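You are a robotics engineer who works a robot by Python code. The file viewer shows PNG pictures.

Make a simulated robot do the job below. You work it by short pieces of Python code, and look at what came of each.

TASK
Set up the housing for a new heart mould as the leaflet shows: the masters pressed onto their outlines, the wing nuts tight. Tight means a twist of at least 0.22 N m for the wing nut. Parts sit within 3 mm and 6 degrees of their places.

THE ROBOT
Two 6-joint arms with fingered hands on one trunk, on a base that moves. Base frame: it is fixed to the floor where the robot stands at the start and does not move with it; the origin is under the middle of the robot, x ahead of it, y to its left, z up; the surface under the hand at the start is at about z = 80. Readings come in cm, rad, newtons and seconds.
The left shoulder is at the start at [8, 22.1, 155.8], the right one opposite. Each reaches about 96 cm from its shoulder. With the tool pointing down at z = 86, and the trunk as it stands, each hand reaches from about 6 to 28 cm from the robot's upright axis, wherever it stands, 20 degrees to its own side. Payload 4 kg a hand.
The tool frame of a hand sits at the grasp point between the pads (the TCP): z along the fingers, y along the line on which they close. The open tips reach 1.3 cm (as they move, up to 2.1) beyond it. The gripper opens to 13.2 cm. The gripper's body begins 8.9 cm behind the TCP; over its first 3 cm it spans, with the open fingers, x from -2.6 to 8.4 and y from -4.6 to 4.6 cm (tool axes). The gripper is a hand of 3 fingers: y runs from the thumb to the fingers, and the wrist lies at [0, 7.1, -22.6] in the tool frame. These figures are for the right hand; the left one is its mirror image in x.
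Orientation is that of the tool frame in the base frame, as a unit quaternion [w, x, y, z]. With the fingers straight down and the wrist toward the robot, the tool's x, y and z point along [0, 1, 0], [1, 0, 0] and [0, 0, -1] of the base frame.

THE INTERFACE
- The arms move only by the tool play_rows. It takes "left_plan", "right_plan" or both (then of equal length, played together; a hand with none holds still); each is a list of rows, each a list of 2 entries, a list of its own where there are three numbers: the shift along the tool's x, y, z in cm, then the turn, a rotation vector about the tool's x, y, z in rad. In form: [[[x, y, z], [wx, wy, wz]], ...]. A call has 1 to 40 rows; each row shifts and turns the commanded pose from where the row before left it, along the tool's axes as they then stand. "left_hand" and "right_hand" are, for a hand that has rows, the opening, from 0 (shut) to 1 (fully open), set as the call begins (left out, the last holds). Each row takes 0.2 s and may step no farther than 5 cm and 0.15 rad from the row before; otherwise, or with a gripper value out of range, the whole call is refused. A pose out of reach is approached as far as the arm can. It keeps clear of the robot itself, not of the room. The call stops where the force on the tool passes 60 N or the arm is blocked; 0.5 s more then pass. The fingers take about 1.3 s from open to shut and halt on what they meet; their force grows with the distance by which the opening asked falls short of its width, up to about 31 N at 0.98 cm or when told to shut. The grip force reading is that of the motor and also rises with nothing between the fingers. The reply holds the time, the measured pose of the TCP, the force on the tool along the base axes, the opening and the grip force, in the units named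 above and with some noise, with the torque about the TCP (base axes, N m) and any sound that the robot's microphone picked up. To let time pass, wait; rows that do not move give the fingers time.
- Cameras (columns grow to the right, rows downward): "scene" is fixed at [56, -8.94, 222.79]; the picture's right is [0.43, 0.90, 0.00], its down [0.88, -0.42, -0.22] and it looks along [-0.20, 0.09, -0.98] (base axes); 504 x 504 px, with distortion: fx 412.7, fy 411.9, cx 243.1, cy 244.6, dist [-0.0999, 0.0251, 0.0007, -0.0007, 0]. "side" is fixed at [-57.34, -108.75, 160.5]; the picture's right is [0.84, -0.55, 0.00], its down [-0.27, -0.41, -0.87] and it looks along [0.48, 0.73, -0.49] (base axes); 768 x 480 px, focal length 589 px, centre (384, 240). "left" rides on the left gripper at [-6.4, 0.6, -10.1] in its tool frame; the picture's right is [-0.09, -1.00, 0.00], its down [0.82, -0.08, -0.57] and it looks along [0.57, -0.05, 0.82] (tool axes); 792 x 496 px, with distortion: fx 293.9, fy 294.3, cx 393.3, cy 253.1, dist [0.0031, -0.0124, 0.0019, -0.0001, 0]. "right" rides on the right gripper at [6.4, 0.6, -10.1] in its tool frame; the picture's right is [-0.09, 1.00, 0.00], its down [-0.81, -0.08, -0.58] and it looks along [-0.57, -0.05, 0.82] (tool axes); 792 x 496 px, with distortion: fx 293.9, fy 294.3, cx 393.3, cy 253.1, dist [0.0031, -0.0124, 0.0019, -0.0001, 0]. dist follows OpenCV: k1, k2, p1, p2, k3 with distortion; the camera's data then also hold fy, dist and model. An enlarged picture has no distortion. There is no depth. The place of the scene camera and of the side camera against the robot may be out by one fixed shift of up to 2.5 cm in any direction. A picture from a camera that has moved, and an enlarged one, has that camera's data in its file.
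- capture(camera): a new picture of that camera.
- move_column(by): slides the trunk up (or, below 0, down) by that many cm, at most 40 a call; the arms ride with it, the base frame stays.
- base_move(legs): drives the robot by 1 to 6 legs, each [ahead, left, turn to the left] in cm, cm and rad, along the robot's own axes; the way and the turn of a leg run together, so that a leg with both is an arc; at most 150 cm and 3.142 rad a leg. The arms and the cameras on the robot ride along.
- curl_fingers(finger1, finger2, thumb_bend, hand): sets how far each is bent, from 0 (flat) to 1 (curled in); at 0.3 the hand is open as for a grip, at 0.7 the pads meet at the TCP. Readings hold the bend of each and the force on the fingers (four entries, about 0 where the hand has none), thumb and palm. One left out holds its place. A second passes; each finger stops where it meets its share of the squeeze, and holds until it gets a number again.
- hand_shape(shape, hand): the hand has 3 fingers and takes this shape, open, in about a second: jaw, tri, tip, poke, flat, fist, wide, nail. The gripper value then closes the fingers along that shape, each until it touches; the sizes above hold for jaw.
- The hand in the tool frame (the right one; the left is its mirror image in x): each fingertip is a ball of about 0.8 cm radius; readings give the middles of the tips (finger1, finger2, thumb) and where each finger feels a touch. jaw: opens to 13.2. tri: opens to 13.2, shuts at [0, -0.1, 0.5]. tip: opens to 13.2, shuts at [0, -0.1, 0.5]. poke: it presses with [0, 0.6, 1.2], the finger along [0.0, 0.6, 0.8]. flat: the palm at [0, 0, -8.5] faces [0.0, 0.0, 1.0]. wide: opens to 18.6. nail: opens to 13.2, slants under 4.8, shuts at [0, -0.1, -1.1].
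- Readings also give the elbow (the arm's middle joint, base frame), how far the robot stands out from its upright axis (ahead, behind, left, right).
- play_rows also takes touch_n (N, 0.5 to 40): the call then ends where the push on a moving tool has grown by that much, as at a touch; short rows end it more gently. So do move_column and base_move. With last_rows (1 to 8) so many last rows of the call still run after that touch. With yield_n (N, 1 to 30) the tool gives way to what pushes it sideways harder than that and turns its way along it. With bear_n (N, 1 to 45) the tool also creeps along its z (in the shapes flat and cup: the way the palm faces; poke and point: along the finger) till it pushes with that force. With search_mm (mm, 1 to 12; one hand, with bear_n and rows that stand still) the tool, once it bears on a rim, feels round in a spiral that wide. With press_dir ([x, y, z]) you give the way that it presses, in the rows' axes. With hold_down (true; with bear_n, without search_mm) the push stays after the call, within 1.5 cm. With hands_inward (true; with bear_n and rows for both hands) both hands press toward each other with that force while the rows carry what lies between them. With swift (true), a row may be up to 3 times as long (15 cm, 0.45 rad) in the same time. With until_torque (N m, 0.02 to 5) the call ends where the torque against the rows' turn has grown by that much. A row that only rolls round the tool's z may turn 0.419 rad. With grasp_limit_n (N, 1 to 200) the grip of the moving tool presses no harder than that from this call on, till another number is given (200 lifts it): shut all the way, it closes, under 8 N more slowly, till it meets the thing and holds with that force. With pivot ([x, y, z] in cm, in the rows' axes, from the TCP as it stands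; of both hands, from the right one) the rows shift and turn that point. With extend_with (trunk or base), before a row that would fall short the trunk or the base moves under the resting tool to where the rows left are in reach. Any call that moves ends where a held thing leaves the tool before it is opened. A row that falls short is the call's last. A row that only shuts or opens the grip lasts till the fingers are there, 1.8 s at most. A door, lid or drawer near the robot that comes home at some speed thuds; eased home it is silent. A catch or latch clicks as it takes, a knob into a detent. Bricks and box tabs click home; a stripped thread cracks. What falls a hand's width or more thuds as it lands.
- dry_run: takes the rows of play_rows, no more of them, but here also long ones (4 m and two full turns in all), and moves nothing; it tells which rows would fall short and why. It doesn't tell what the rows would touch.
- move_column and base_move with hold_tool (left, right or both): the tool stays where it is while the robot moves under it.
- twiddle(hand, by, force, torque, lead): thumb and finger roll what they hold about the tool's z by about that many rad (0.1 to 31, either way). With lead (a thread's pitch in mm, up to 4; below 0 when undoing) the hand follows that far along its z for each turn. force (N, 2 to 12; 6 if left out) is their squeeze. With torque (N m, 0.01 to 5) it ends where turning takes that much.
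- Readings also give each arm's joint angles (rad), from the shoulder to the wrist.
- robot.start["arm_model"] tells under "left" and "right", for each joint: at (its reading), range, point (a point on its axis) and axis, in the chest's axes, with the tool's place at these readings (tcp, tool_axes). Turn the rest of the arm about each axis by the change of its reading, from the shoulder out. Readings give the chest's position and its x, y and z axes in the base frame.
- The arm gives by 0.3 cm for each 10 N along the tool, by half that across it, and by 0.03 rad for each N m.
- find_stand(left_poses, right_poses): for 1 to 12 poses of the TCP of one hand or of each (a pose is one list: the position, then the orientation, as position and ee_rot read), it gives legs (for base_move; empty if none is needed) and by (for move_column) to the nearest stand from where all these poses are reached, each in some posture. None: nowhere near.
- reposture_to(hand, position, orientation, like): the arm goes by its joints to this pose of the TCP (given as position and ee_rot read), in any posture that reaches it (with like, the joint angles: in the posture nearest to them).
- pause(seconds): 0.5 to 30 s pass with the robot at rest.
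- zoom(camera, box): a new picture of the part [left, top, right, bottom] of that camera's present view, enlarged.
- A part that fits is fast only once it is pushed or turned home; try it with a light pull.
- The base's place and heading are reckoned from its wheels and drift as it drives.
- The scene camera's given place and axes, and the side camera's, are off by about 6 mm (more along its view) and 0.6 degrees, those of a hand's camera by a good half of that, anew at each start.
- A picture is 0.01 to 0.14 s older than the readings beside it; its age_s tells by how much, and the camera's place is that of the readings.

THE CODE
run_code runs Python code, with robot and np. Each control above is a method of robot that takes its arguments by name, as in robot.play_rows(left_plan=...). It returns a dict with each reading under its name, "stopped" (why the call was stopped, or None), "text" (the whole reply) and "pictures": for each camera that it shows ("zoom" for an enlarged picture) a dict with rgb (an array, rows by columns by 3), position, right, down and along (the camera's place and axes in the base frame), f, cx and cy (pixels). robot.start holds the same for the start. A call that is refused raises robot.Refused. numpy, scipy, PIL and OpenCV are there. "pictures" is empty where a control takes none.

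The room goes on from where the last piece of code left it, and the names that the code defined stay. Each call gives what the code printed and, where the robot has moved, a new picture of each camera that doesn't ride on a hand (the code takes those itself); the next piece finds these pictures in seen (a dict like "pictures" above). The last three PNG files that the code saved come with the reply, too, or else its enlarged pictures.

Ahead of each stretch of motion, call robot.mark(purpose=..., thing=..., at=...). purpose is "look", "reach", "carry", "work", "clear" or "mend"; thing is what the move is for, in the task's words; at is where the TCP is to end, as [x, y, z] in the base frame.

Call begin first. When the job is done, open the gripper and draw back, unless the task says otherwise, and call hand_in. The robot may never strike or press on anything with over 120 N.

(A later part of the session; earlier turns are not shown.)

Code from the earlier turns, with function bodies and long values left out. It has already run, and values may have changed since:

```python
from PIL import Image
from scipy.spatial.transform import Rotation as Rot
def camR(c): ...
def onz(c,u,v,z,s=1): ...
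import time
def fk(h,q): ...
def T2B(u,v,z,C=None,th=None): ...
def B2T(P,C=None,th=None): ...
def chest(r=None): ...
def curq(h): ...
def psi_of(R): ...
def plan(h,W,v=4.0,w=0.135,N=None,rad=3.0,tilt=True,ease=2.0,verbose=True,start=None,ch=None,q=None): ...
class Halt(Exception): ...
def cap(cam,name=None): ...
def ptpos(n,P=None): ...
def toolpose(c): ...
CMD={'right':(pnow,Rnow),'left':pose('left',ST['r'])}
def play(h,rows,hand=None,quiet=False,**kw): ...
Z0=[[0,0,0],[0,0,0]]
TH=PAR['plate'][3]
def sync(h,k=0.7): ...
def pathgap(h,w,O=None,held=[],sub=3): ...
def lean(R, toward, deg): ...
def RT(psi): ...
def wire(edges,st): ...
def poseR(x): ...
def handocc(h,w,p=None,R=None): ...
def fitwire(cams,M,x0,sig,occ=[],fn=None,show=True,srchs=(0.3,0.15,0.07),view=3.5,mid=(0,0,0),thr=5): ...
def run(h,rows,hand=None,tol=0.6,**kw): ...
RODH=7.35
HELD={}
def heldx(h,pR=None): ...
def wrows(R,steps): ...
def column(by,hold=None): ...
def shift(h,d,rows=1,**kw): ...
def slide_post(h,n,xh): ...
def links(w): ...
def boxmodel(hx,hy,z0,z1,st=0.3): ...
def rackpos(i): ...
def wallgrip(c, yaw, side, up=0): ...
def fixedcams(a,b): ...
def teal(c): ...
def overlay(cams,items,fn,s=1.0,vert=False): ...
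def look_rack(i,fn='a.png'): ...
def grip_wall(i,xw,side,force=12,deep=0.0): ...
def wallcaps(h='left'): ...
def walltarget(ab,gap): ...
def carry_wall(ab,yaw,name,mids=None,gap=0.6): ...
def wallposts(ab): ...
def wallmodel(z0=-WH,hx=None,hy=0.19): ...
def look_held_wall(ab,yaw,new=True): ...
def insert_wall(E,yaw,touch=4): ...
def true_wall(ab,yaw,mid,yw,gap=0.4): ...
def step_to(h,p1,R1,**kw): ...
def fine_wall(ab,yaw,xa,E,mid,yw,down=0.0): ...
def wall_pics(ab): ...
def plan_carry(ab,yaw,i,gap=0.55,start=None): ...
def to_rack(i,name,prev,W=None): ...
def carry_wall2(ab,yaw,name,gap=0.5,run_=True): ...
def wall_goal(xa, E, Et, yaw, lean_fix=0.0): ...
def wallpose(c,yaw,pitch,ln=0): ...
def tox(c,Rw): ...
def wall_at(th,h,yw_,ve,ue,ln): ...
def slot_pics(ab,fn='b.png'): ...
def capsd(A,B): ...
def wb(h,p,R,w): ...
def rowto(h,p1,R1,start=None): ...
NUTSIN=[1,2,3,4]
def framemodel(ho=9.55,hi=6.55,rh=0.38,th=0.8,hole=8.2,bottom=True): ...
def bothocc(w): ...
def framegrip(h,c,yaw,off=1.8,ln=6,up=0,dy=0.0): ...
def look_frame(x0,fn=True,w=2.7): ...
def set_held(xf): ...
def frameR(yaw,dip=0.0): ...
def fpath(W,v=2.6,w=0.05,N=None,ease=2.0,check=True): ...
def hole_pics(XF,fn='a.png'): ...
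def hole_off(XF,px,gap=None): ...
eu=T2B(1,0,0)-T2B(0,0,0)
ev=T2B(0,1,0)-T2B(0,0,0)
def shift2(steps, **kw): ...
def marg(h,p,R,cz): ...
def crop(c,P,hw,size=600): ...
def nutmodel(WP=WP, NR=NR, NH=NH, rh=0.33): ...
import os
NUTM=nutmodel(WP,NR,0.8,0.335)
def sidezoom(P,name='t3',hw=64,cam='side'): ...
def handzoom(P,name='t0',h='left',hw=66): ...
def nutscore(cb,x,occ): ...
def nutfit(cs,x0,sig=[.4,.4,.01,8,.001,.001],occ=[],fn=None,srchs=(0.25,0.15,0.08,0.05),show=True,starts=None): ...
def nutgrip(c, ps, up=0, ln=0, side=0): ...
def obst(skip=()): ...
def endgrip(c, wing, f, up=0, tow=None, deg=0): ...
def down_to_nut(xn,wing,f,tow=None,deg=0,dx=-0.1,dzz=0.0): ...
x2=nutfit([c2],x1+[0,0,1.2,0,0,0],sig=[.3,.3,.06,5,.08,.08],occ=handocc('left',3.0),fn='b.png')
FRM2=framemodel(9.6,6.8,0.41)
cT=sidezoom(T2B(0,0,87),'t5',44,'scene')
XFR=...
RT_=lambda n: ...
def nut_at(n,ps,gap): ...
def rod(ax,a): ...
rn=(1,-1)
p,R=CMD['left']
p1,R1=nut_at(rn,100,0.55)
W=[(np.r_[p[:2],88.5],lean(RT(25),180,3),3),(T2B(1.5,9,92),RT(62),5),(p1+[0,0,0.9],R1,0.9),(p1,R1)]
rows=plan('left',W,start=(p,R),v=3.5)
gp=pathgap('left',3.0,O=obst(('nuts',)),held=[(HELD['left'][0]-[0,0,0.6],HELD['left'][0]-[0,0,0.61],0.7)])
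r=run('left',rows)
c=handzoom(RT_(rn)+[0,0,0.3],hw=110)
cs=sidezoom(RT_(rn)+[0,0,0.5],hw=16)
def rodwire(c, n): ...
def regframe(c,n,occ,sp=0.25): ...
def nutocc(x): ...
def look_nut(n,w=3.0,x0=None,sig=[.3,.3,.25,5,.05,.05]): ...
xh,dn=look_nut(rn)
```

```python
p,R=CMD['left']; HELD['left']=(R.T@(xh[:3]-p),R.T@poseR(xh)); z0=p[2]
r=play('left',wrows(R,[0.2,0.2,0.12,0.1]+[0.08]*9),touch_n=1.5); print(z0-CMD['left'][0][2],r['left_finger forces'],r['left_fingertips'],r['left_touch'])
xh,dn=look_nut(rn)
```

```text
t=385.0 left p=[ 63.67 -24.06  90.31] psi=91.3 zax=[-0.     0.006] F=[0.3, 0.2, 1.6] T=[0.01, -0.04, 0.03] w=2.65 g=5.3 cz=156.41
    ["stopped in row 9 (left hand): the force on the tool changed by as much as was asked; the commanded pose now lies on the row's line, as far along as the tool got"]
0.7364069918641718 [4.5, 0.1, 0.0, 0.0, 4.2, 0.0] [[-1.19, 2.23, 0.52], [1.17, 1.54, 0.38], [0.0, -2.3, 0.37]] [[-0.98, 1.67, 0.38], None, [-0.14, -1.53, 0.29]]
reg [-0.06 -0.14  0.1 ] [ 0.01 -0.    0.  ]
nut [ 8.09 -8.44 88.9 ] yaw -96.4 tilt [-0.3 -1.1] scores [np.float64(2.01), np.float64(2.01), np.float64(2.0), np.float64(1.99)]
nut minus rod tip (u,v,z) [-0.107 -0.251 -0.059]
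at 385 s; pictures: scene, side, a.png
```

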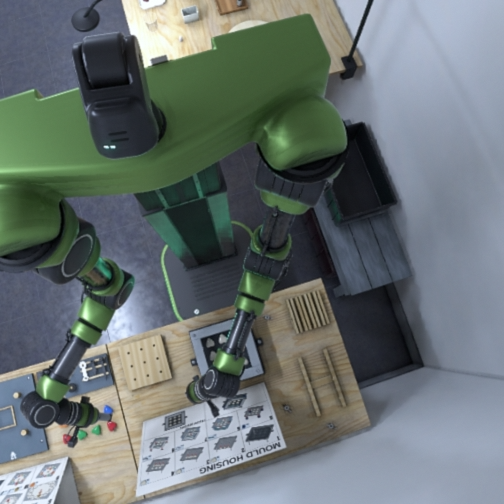

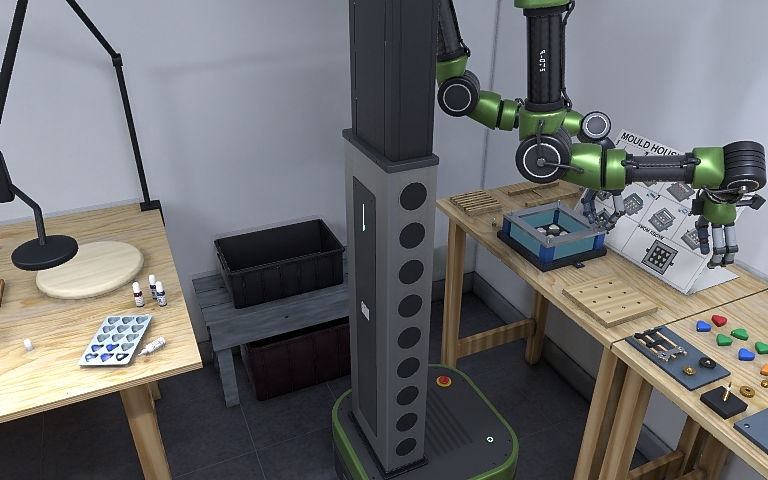

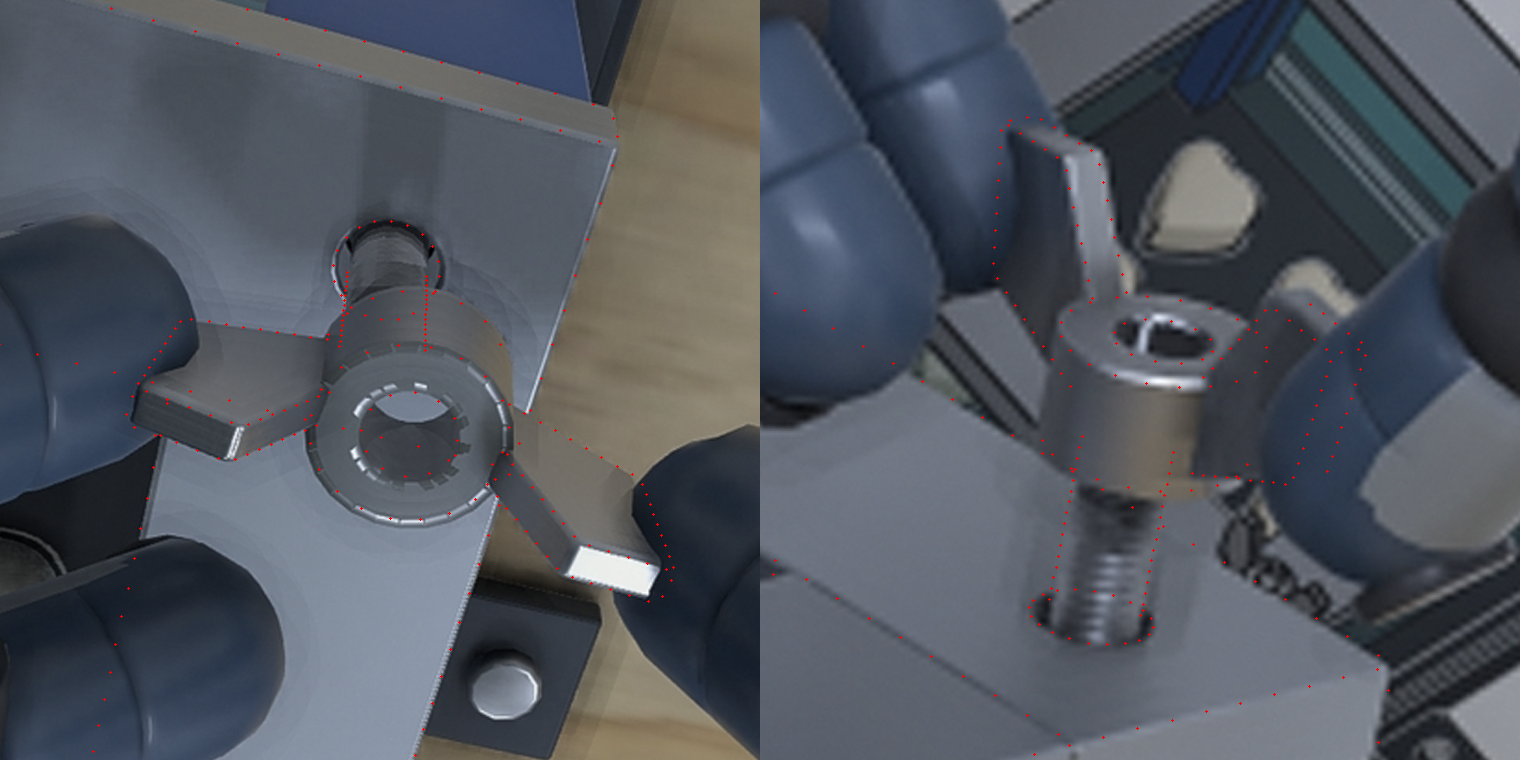

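```python
p,R=CMD['left']; z0=p[2]; d=-(eu*dn[0]+ev*dn[1])
r=play('left',[[(R.T@d/3).tolist(),[0,0,0]]]*3+[Z0]*4,bear_n=1.2); print(z0-CMD['left'][0][2],r['left_finger forces'],r['left_fingertips'],r['left_touch'],r.get('left_mean force'))
xh,dn=look_nut(rn,x0=xh+np.r_[d,0,0,0])
```

```text
t=387.0 left p=[ 63.78 -23.89  90.07] psi=91.1 zax=[0.002 0.006] F=[0.2, 0.8, 0.0] T=[0.02, -0.03, 0.01] w=2.73 g=3.3 cz=156.41
0.19094077133433984 [3.0, 0.0, 0.1, 0.0, 3.0, 0.0] [[-1.24, 2.32, 0.46], [1.21, 1.69, 0.52], [0.0, -2.3, 0.37]] [[-0.98, 1.7, 0.34], None, [-0.19, -1.54, 0.29]] [-0.2, -0.15, -0.15]
reg [ 0.08 -0.1   0.06] [ 0.01 -0.01  0.  ]
nut [ 8.27 -8.19 88.71] yaw -95.6 tilt [-0.8 -1.3] scores [np.float64(2.03), np.float64(2.01), np.float64(2.01), np.float64(1.7)]
nut minus rod tip (u,v,z) [ 0.078  0.006 -0.253]
at 387 s; pictures: scene, side, a.png
```

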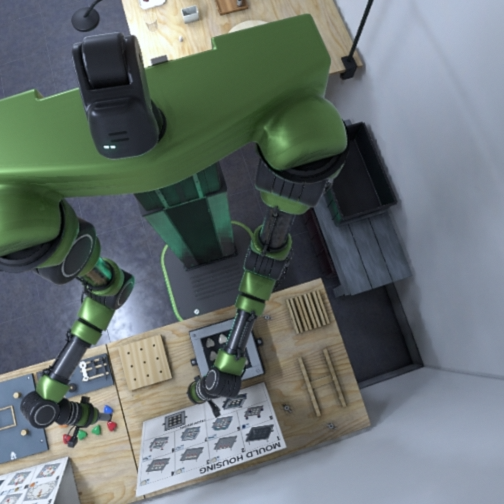

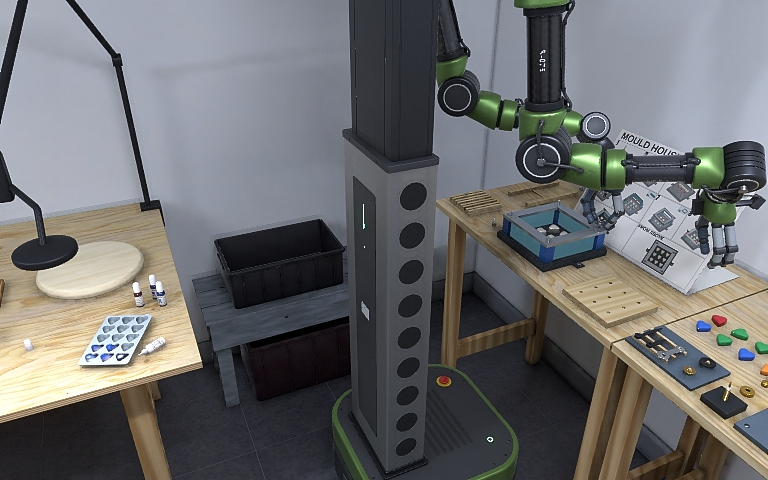

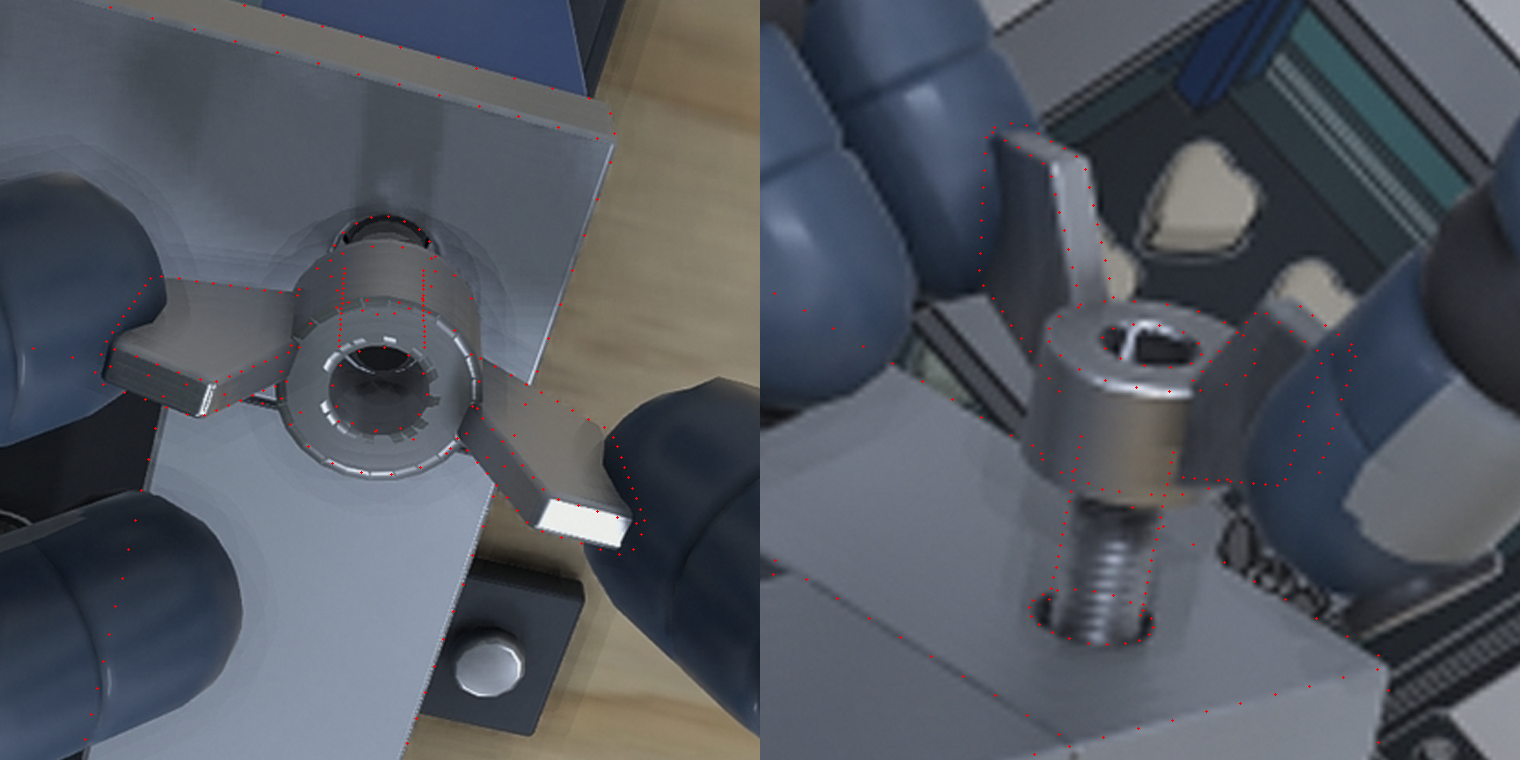

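```python
p,R=CMD['left']; z0=p[2]; d=-eu*0.04
r=play('left',[[(R.T@(d-[0,0,0.05])).tolist(),[0,0,0]]]+wrows(R,[0.08]*10),hand=2.15/13.2,grasp_limit_n=10,touch_n=2.5); print(z0-CMD['left'][0][2],r['left_finger forces'],r['left_fingertips'],r['left_touch'],r.get('left_mean force'))
xh,dn=look_nut(rn,x0=xh-[0,0,z0-CMD['left'][0][2],0,0,0])
```

```text
t=390.8 left p=[ 63.68 -23.83  89.4 ] psi=91.1 zax=[0.002 0.006] F=[-0.9, -2.1, -0.8] T=[-0.01, -0.01, 0.0] w=2.43 g=9.0 cz=156.41
    ["stopped in row 11 (left hand): the force on the tool changed by as much as was asked; the commanded pose now lies on the row's line, as far along as the tool got"]
0.7282139340109381 [7.2, 0.1, 0.0, 0.0, 8.8, 0.0] [[-1.27, 2.11, 0.58], [1.19, 1.17, 0.3], [-0.05, -2.17, 0.42]] [[-0.99, 1.75, 0.47], None, [-0.23, -1.65, 0.36]] None
reg [ 0.11 -0.08  0.04] [ 0.03 -0.02  0.  ]
nut [ 8.27 -8.17 88.03] yaw -95.4 tilt [-1.9 -1.9] scores [np.float64(1.92), np.float64(1.92), np.float64(1.91), np.float64(1.9)]
nut minus rod tip (u,v,z) [ 0.076  0.023 -0.934]
at 391 s; pictures: scene, side, a.png
```

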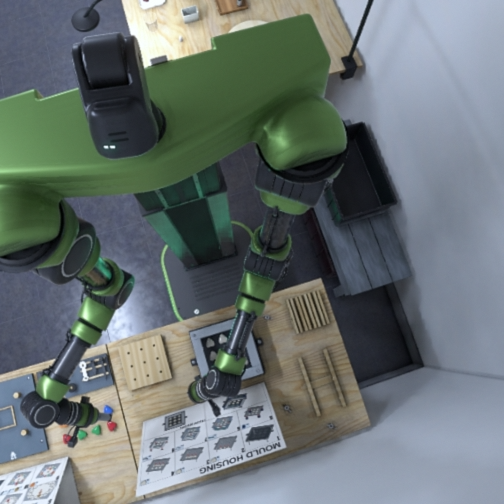

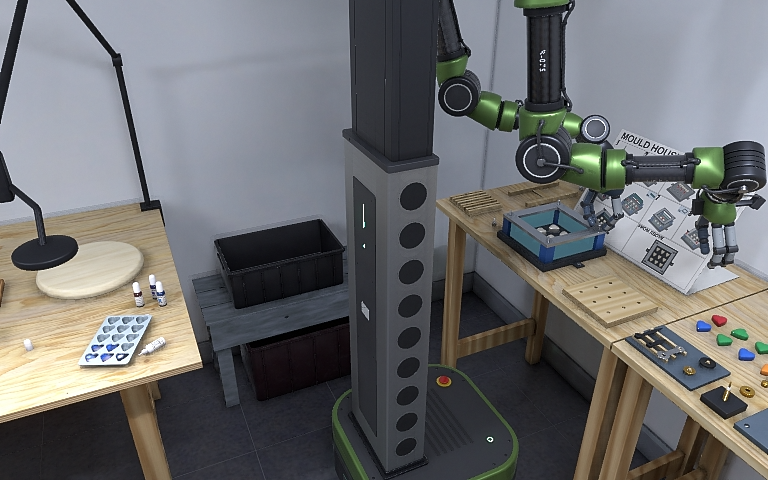

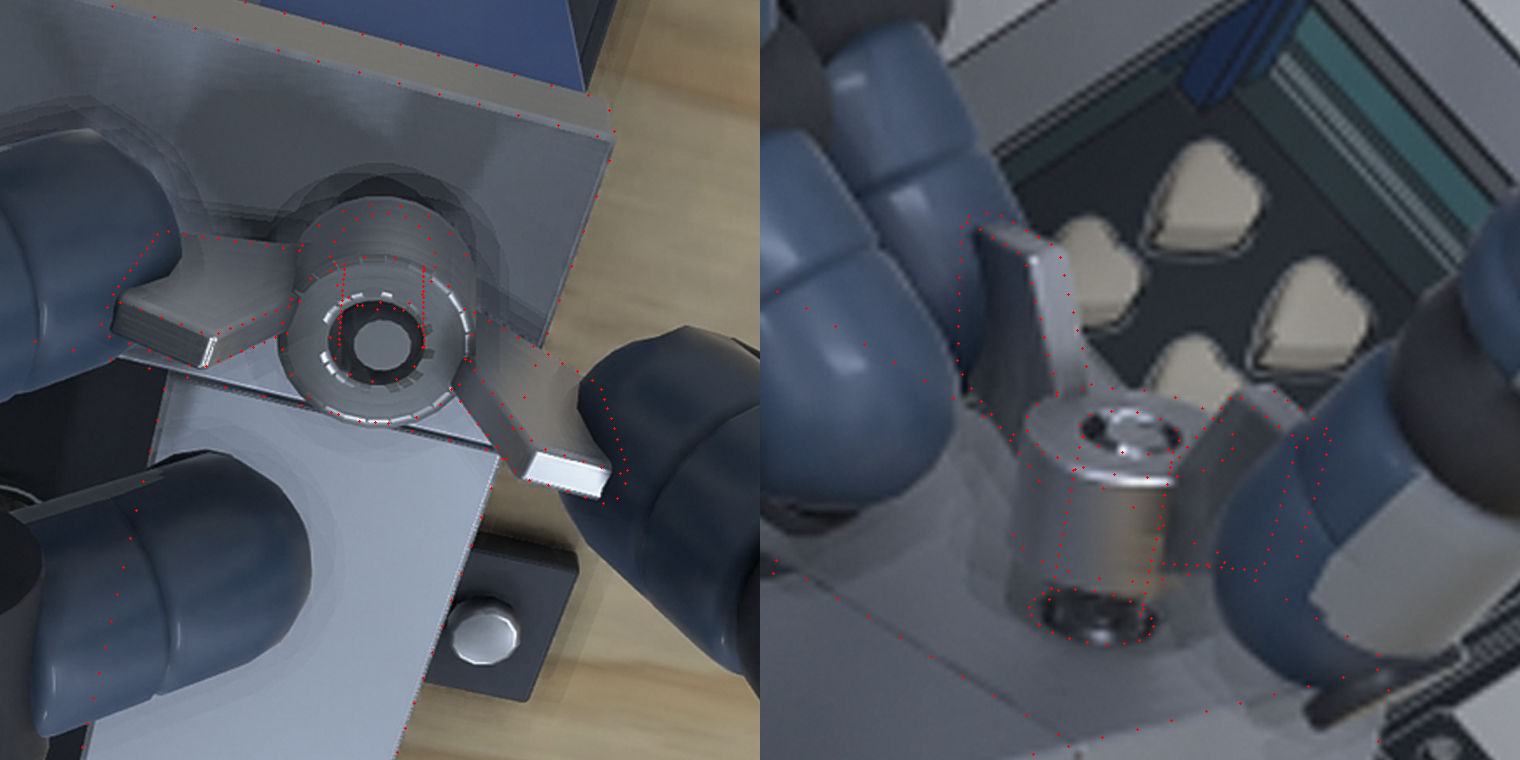

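```python
p,R=CMD['left']; z0=p[2]; d=np.array([-0.02,-0.05,0])
r=play('left',[[(R.T@(d-[0,0,0.04])).tolist(),[0,0,0]]]+wrows(R,[0.08]*8),touch_n=3); print(z0-CMD['left'][0][2],r['left_finger forces'],r['left_fingertips'],r['left_touch'],r.get('left_mean force'))
xh,dn=look_nut(rn,x0=xh-[0,0,z0-CMD['left'][0][2],0,0,0])
```

```text
t=392.1 left p=[ 63.77 -23.77  89.31] psi=91.3 zax=[-0.     0.008] F=[0.3, -2.4, -1.6] T=[0.04, 0.0, -0.02] w=2.46 g=9.8 cz=156.35
    ["stopped in row 4 (left hand): the force on the tool changed by as much as was asked; the commanded pose now lies on the row's line, as far along as the tool got"]
0.1093273254369933 [7.2, 0.1, 0.0, 0.0, 9.7, 0.1] [[-1.18, 2.21, 0.55], [1.19, 1.17, 0.3], [-0.05, -2.17, 0.42]] [[-0.98, 1.67, 0.39], None, [-0.13, -1.6, 0.23]] None
reg [-0.04 -0.08  0.04] [ 0.03 -0.02  0.  ]
nut [ 8.26 -8.21 87.92] yaw -95.5 tilt [-0.7 -1.4] scores [np.float64(1.91), np.float64(1.91), np.float64(1.91), np.float64(1.88)]
nut minus rod tip (u,v,z) [ 0.069 -0.013 -1.044]
at 392 s; pictures: scene, side, a.png
```

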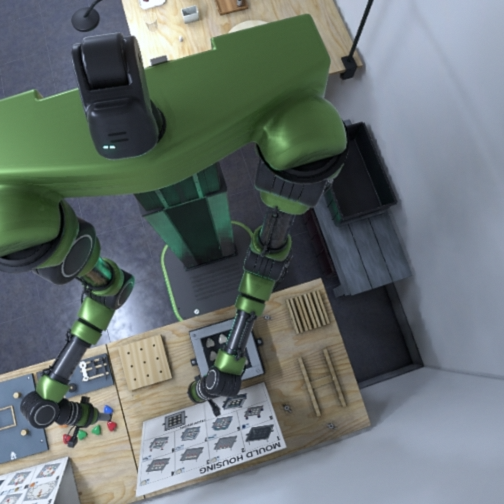

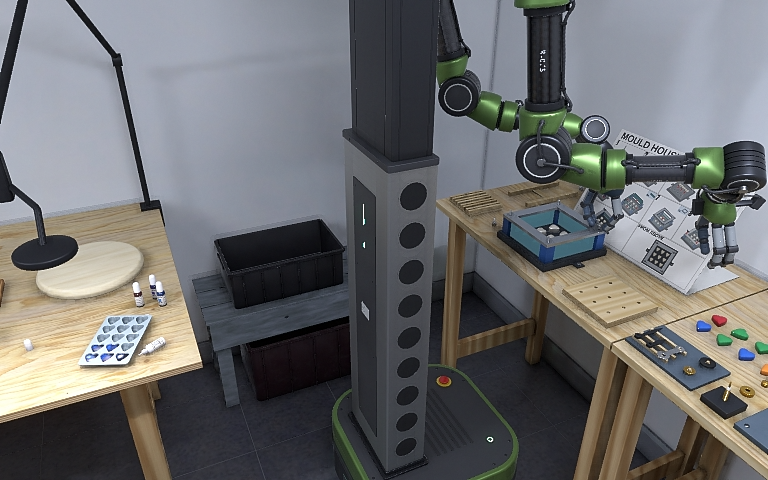

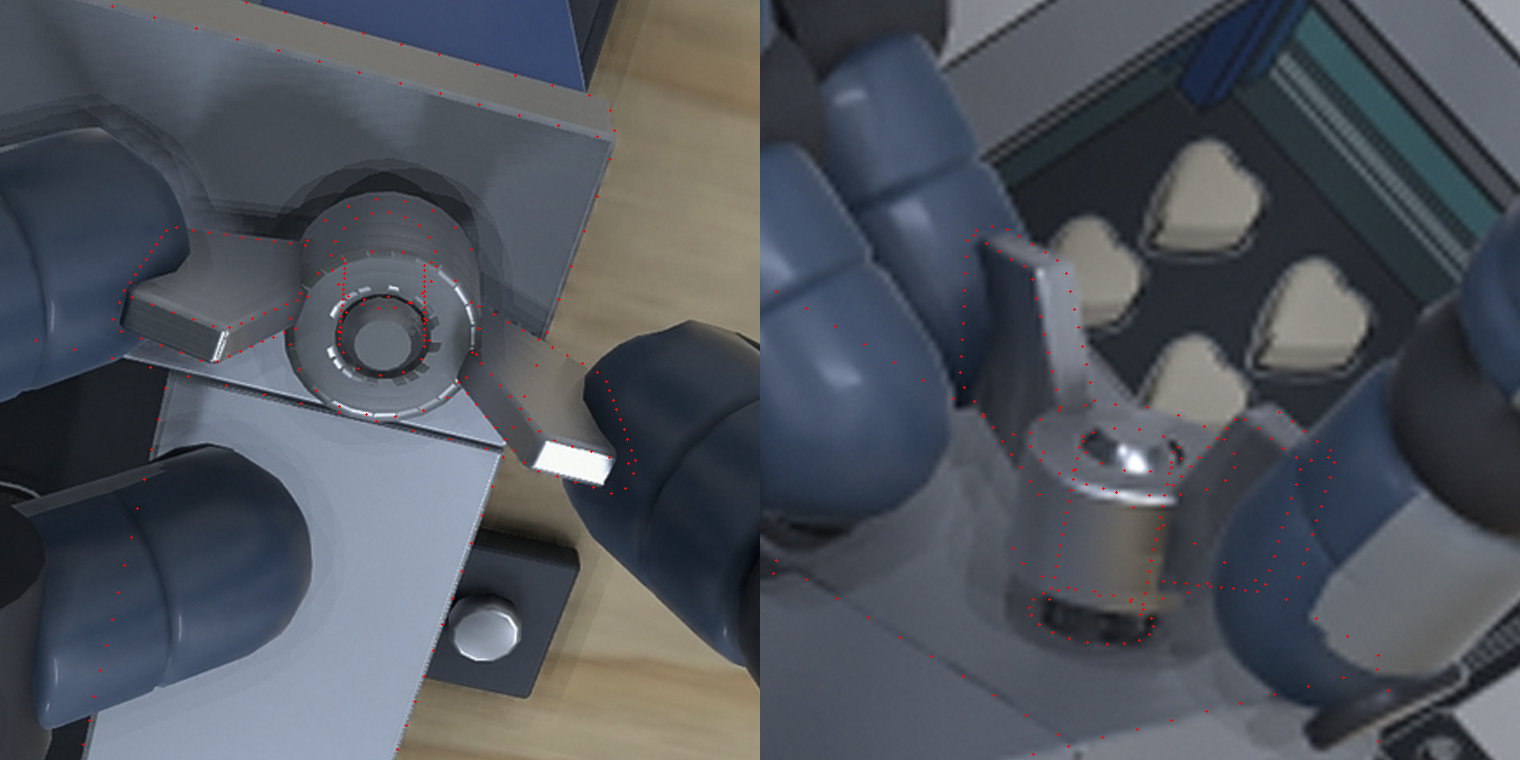

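```python
print(xh,dn,RT_(rn))
xh,dn=look_nut(rn,w=2.5,x0=xh)
```

```text
[  64.335  -23.94    87.916 -104.351   -0.013   -0.025] [ 0.069 -0.013 -1.044] [ 64.269 -23.917  88.96 ]
reg [-0.03 -0.08  0.05] [ 0.02 -0.02  0.  ]
nut [ 8.26 -8.2  87.91] yaw -95.5 tilt [-0.6 -1.3] scores [np.float64(1.98), np.float64(1.97), np.float64(1.97), np.float64(1.97)]
nut minus rod tip (u,v,z) [ 0.068 -0.007 -1.046]
at 392 s; pictures: a.png
```

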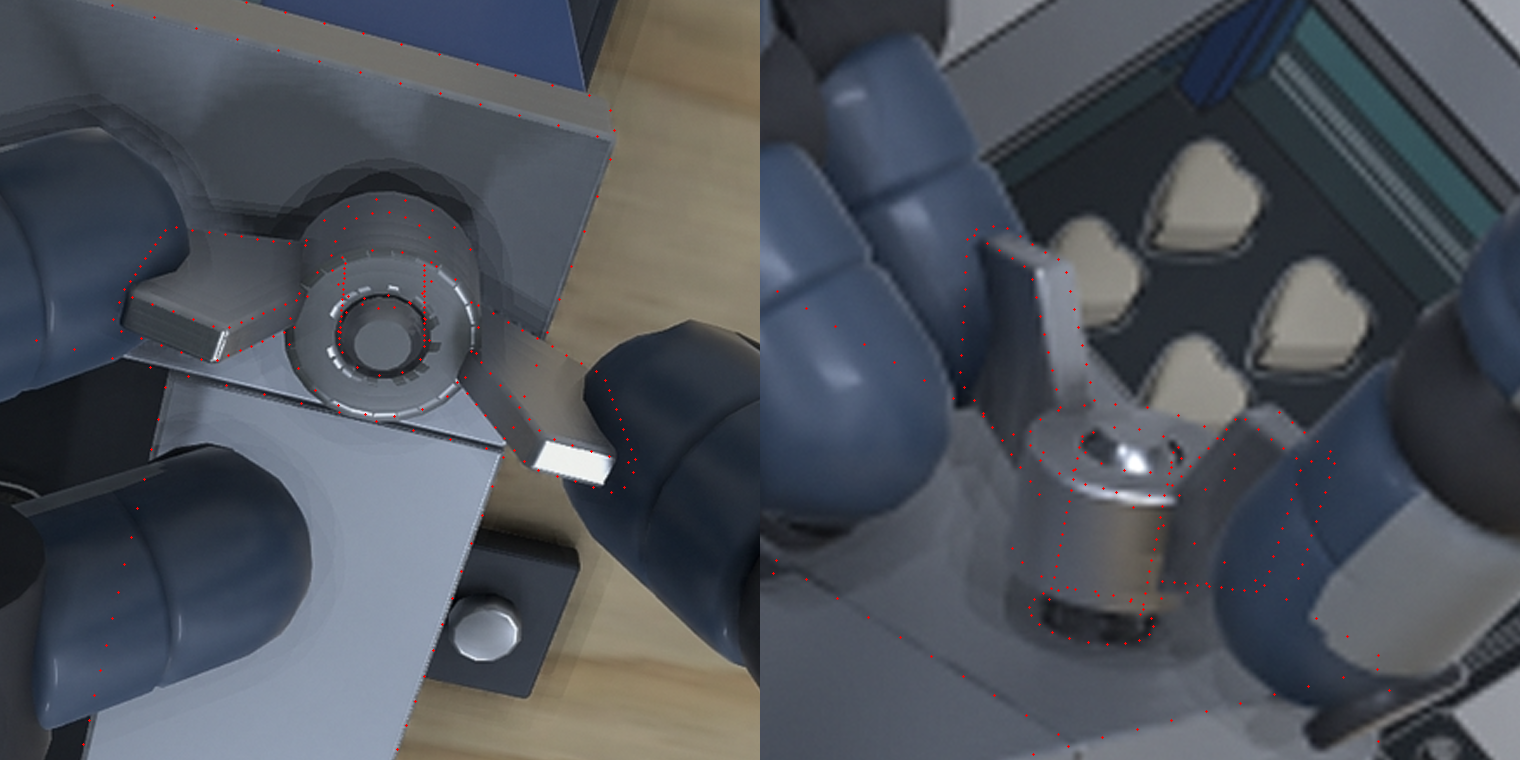

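```python
robot.mark(purpose='work',thing='wing nut',at=[64.27,-23.4,89.25])
piv=[-0.58,0.03,0.0]
p0=CMD['left'][0].copy()
r=play('left',[[[0,0,0],[0,0,0.145]]]*12,pivot=piv,bear_n=2.5)
print(r['left_finger forces'],r['left_fingertips'],r.get('left_touch'),CMD['left'][0]-p0)
p,R=CMD['left']; x0=xh.copy(); x0[3]-=np.degrees(0.145*12); x0[2]+=p[2]-p0[2]
xh2,dn2=look_nut(rn,w=2.5,x0=x0,sig=[.2,.2,.25,8,.05,.05])
```

```text
t=395.1 left p=[ 64.45 -23.07  88.83] psi=-8.4 zax=[0.003 0.003] F=[0.4, 1.8, 1.3] T=[0.01, -0.01, 0.05] w=2.42 g=8.9 cz=156.36
[7.1, 0.1, 0.0, 0.1, 7.9, 0.1] [[-1.18, 2.21, 0.55], [1.19, 1.17, 0.3], [0.01, -2.11, 0.43]] [[-0.98, 1.74, 0.42], None, [-0.26, -1.55, 0.17]] [ 0.504  0.737 -0.431]
reg [-0.1  -0.24 -0.  ] [ 0.02 -0.05  0.  ]
nut [ 8.2  -8.22 87.8 ] yaw -188.6 tilt [-0.4  3. ] scores [np.float64(1.87), np.float64(1.75), np.float64(1.75), np.float64(1.75)]
nut minus rod tip (u,v,z) [ 0.007 -0.021 -1.159]
at 395 s; pictures: scene, side, a.png
```

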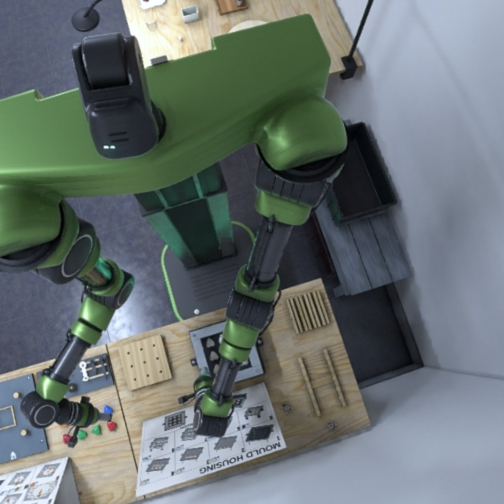

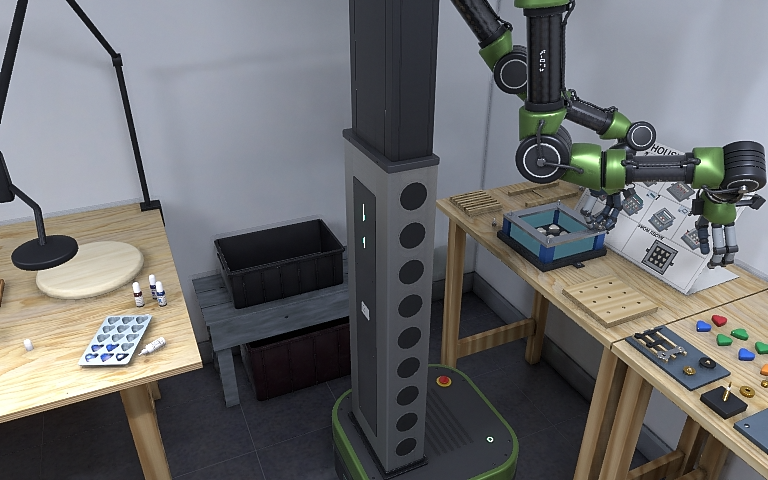

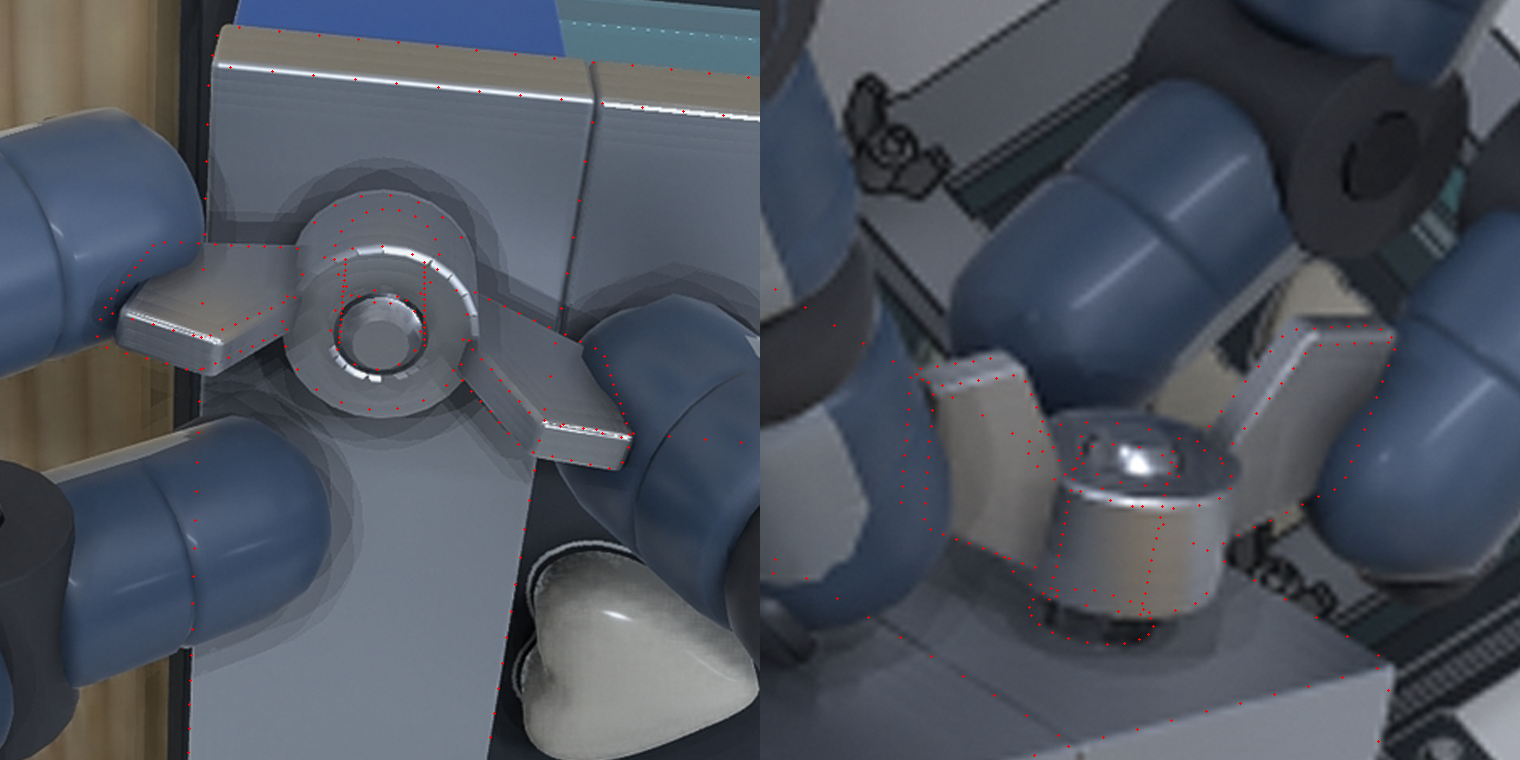

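```python
cs=sidezoom(RT_(rn)+[0,0,-0.3],hw=30,name='t3'); 
Image.fromarray(cs['rgb']).resize((1536,960),Image.LANCZOS).save('a.png')
c=handzoom(RT_(rn),hw=150); Image.fromarray(c['rgb']).resize((1584,992),Image.LANCZOS).save('b.png')
print(CMD['left'][0], toolpose(cap('left'))[0])
```

```text
[ 64.305 -23.123  88.807] [ 64.161 -23.177  88.785]
at 395 s; pictures: a.png, b.png
```

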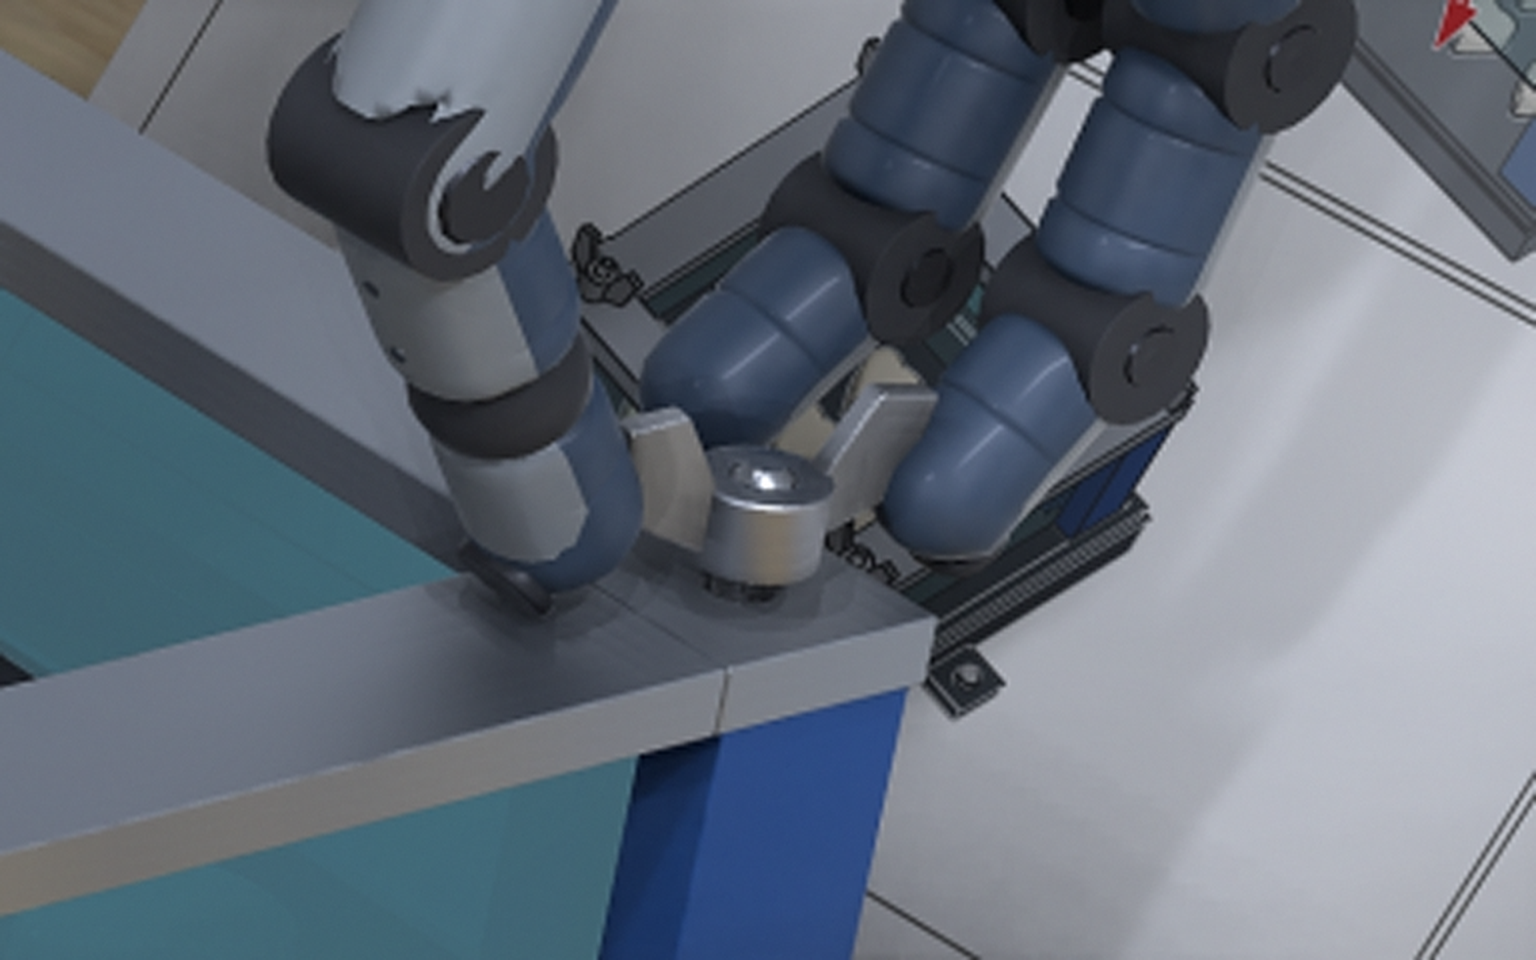

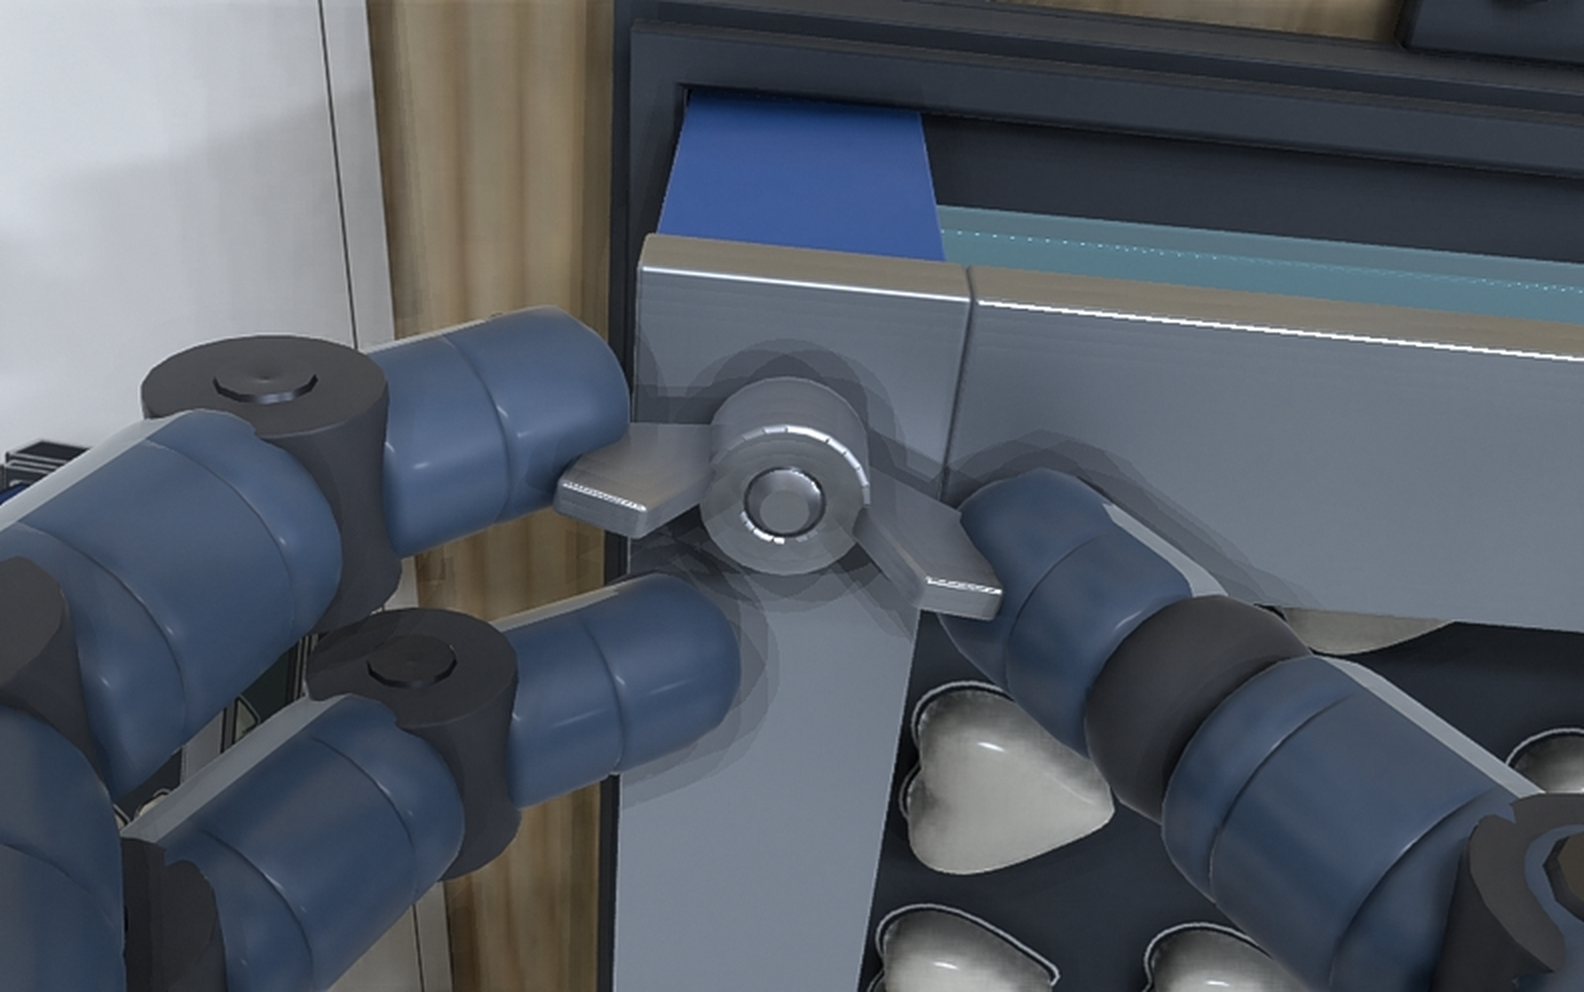

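```python
robot.mark(purpose='work',thing='wing nut',at=[64.1,-24.5,88.95])
piv=[-0.58,0.05,0.0]
p0=CMD['left'][0].copy()
rows=[[[0,0,-0.06],[0,0,0.06]],[[0,0,-0.06],[0,0,0.12]]]+[[[0,0,0],[0,0,0.145]]]*23
def pivrows(rows,piv):
    out=[]; piv=np.array(piv,float)
    for s,w in rows:
        out.append([(np.array(s)+piv-Rot.from_rotvec(w).as_matrix()@piv).tolist(),list(w)])
    return out
rows=pivrows(rows,piv)
print(robot.dry_run(left_plan=rows)['text'])
r=play('left',rows,until_torque=0.15)
print(r['left_finger forces'],r['left_fingertips'],r.get('left_touch'),CMD['left'][0]-p0)
p,R=CMD['left']; x0=xh2.copy(); x0[3]-=(-8.4-psi_of(R))%360; x0[4:]=0
xh3,dn3=look_nut(rn,w=2.5,x0=x0,sig=[.2,.2,.25,8,.05,.05])
```

```text
every row is in reach
left fingertips at the last pose, as now bent (base frame): [[62.7, -22.1, 88.5], [62.4, -24.7, 88.7], [65.9, -25.3, 88.6]]
t=398.5 left p=[ 64.92 -23.93  89.09] psi=-109.0 zax=[-0.007  0.005] F=[0.4, 0.1, -0.1] T=[0.01, -0.01, 0.04] w=2.08 g=0.1 cz=156.35
    ['stopped in row 15 (left hand): the held thing left the tool; the commanded pose is now the measured one']
[0.0, 0.0, 0.0, 0.1, 0.1, 0.0] [[-1.26, 1.89, 0.47], [1.25, 1.85, 0.62], [-0.02, -2.08, 0.51]] None [ 0.562 -0.789  0.19 ]
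reg [-0.22 -0.03  0.05] [ 0.03 -0.04  0.  ]
nut [ 8.25 -8.12 87.81] yaw -294.1 tilt [ 4.4 -1.4] scores [np.float64(1.55), np.float64(1.55), np.float64(1.45), np.float64(1.45)]
nut minus rod tip (u,v,z) [ 0.06   0.078 -1.154]
at 398 s; pictures: scene, side, a.png
```

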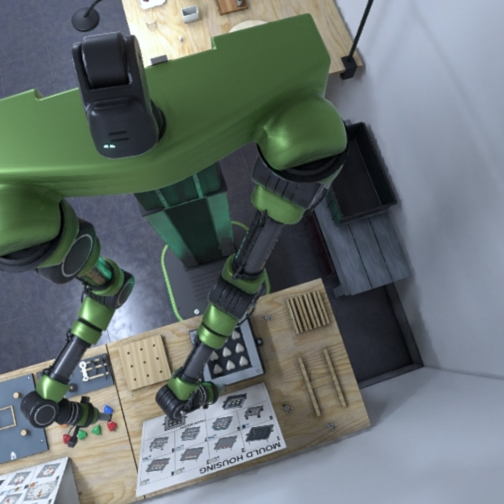

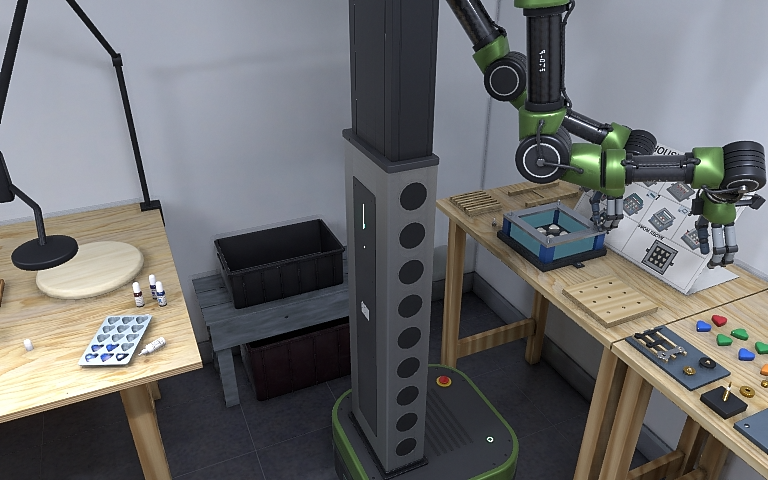

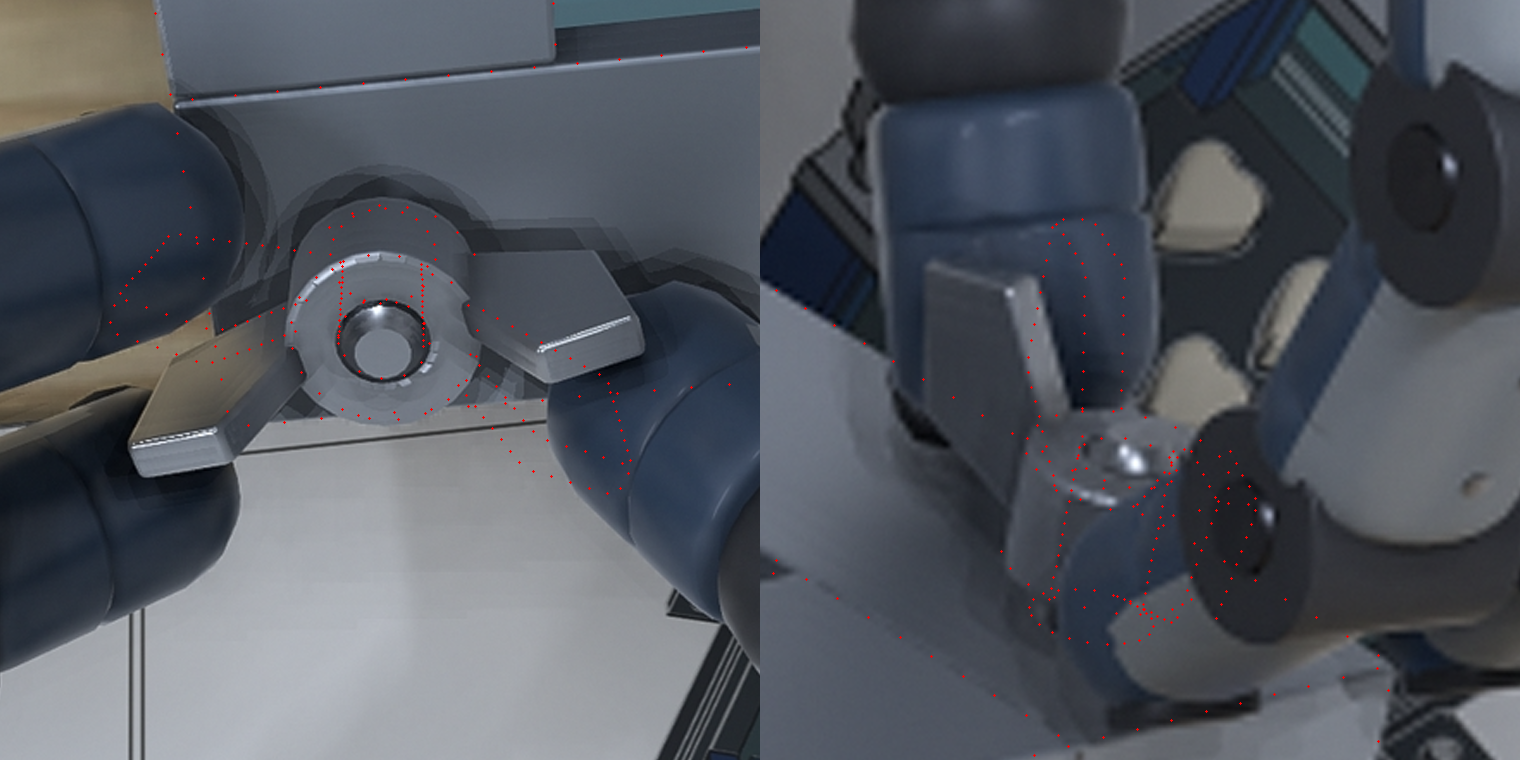

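```python
x0=xh3.copy(); x0[3]+=38; x0[4:]=0; x0[:2]=RT_(rn)[:2]
xh3,dn3=look_nut(rn,w=2.1,x0=x0,sig=[.2,.2,.25,8,.05,.05])
```

```text
reg [-0.23 -0.03  0.06] [ 0.03 -0.03  0.  ]
nut [ 8.22 -8.13 87.79] yaw -258.0 tilt [3.2 1.8] scores [np.float64(2.04), np.float64(2.03), np.float64(2.03), np.float64(2.03)]
nut minus rod tip (u,v,z) [ 0.03   0.061 -1.174]
at 398 s; pictures: a.png
```

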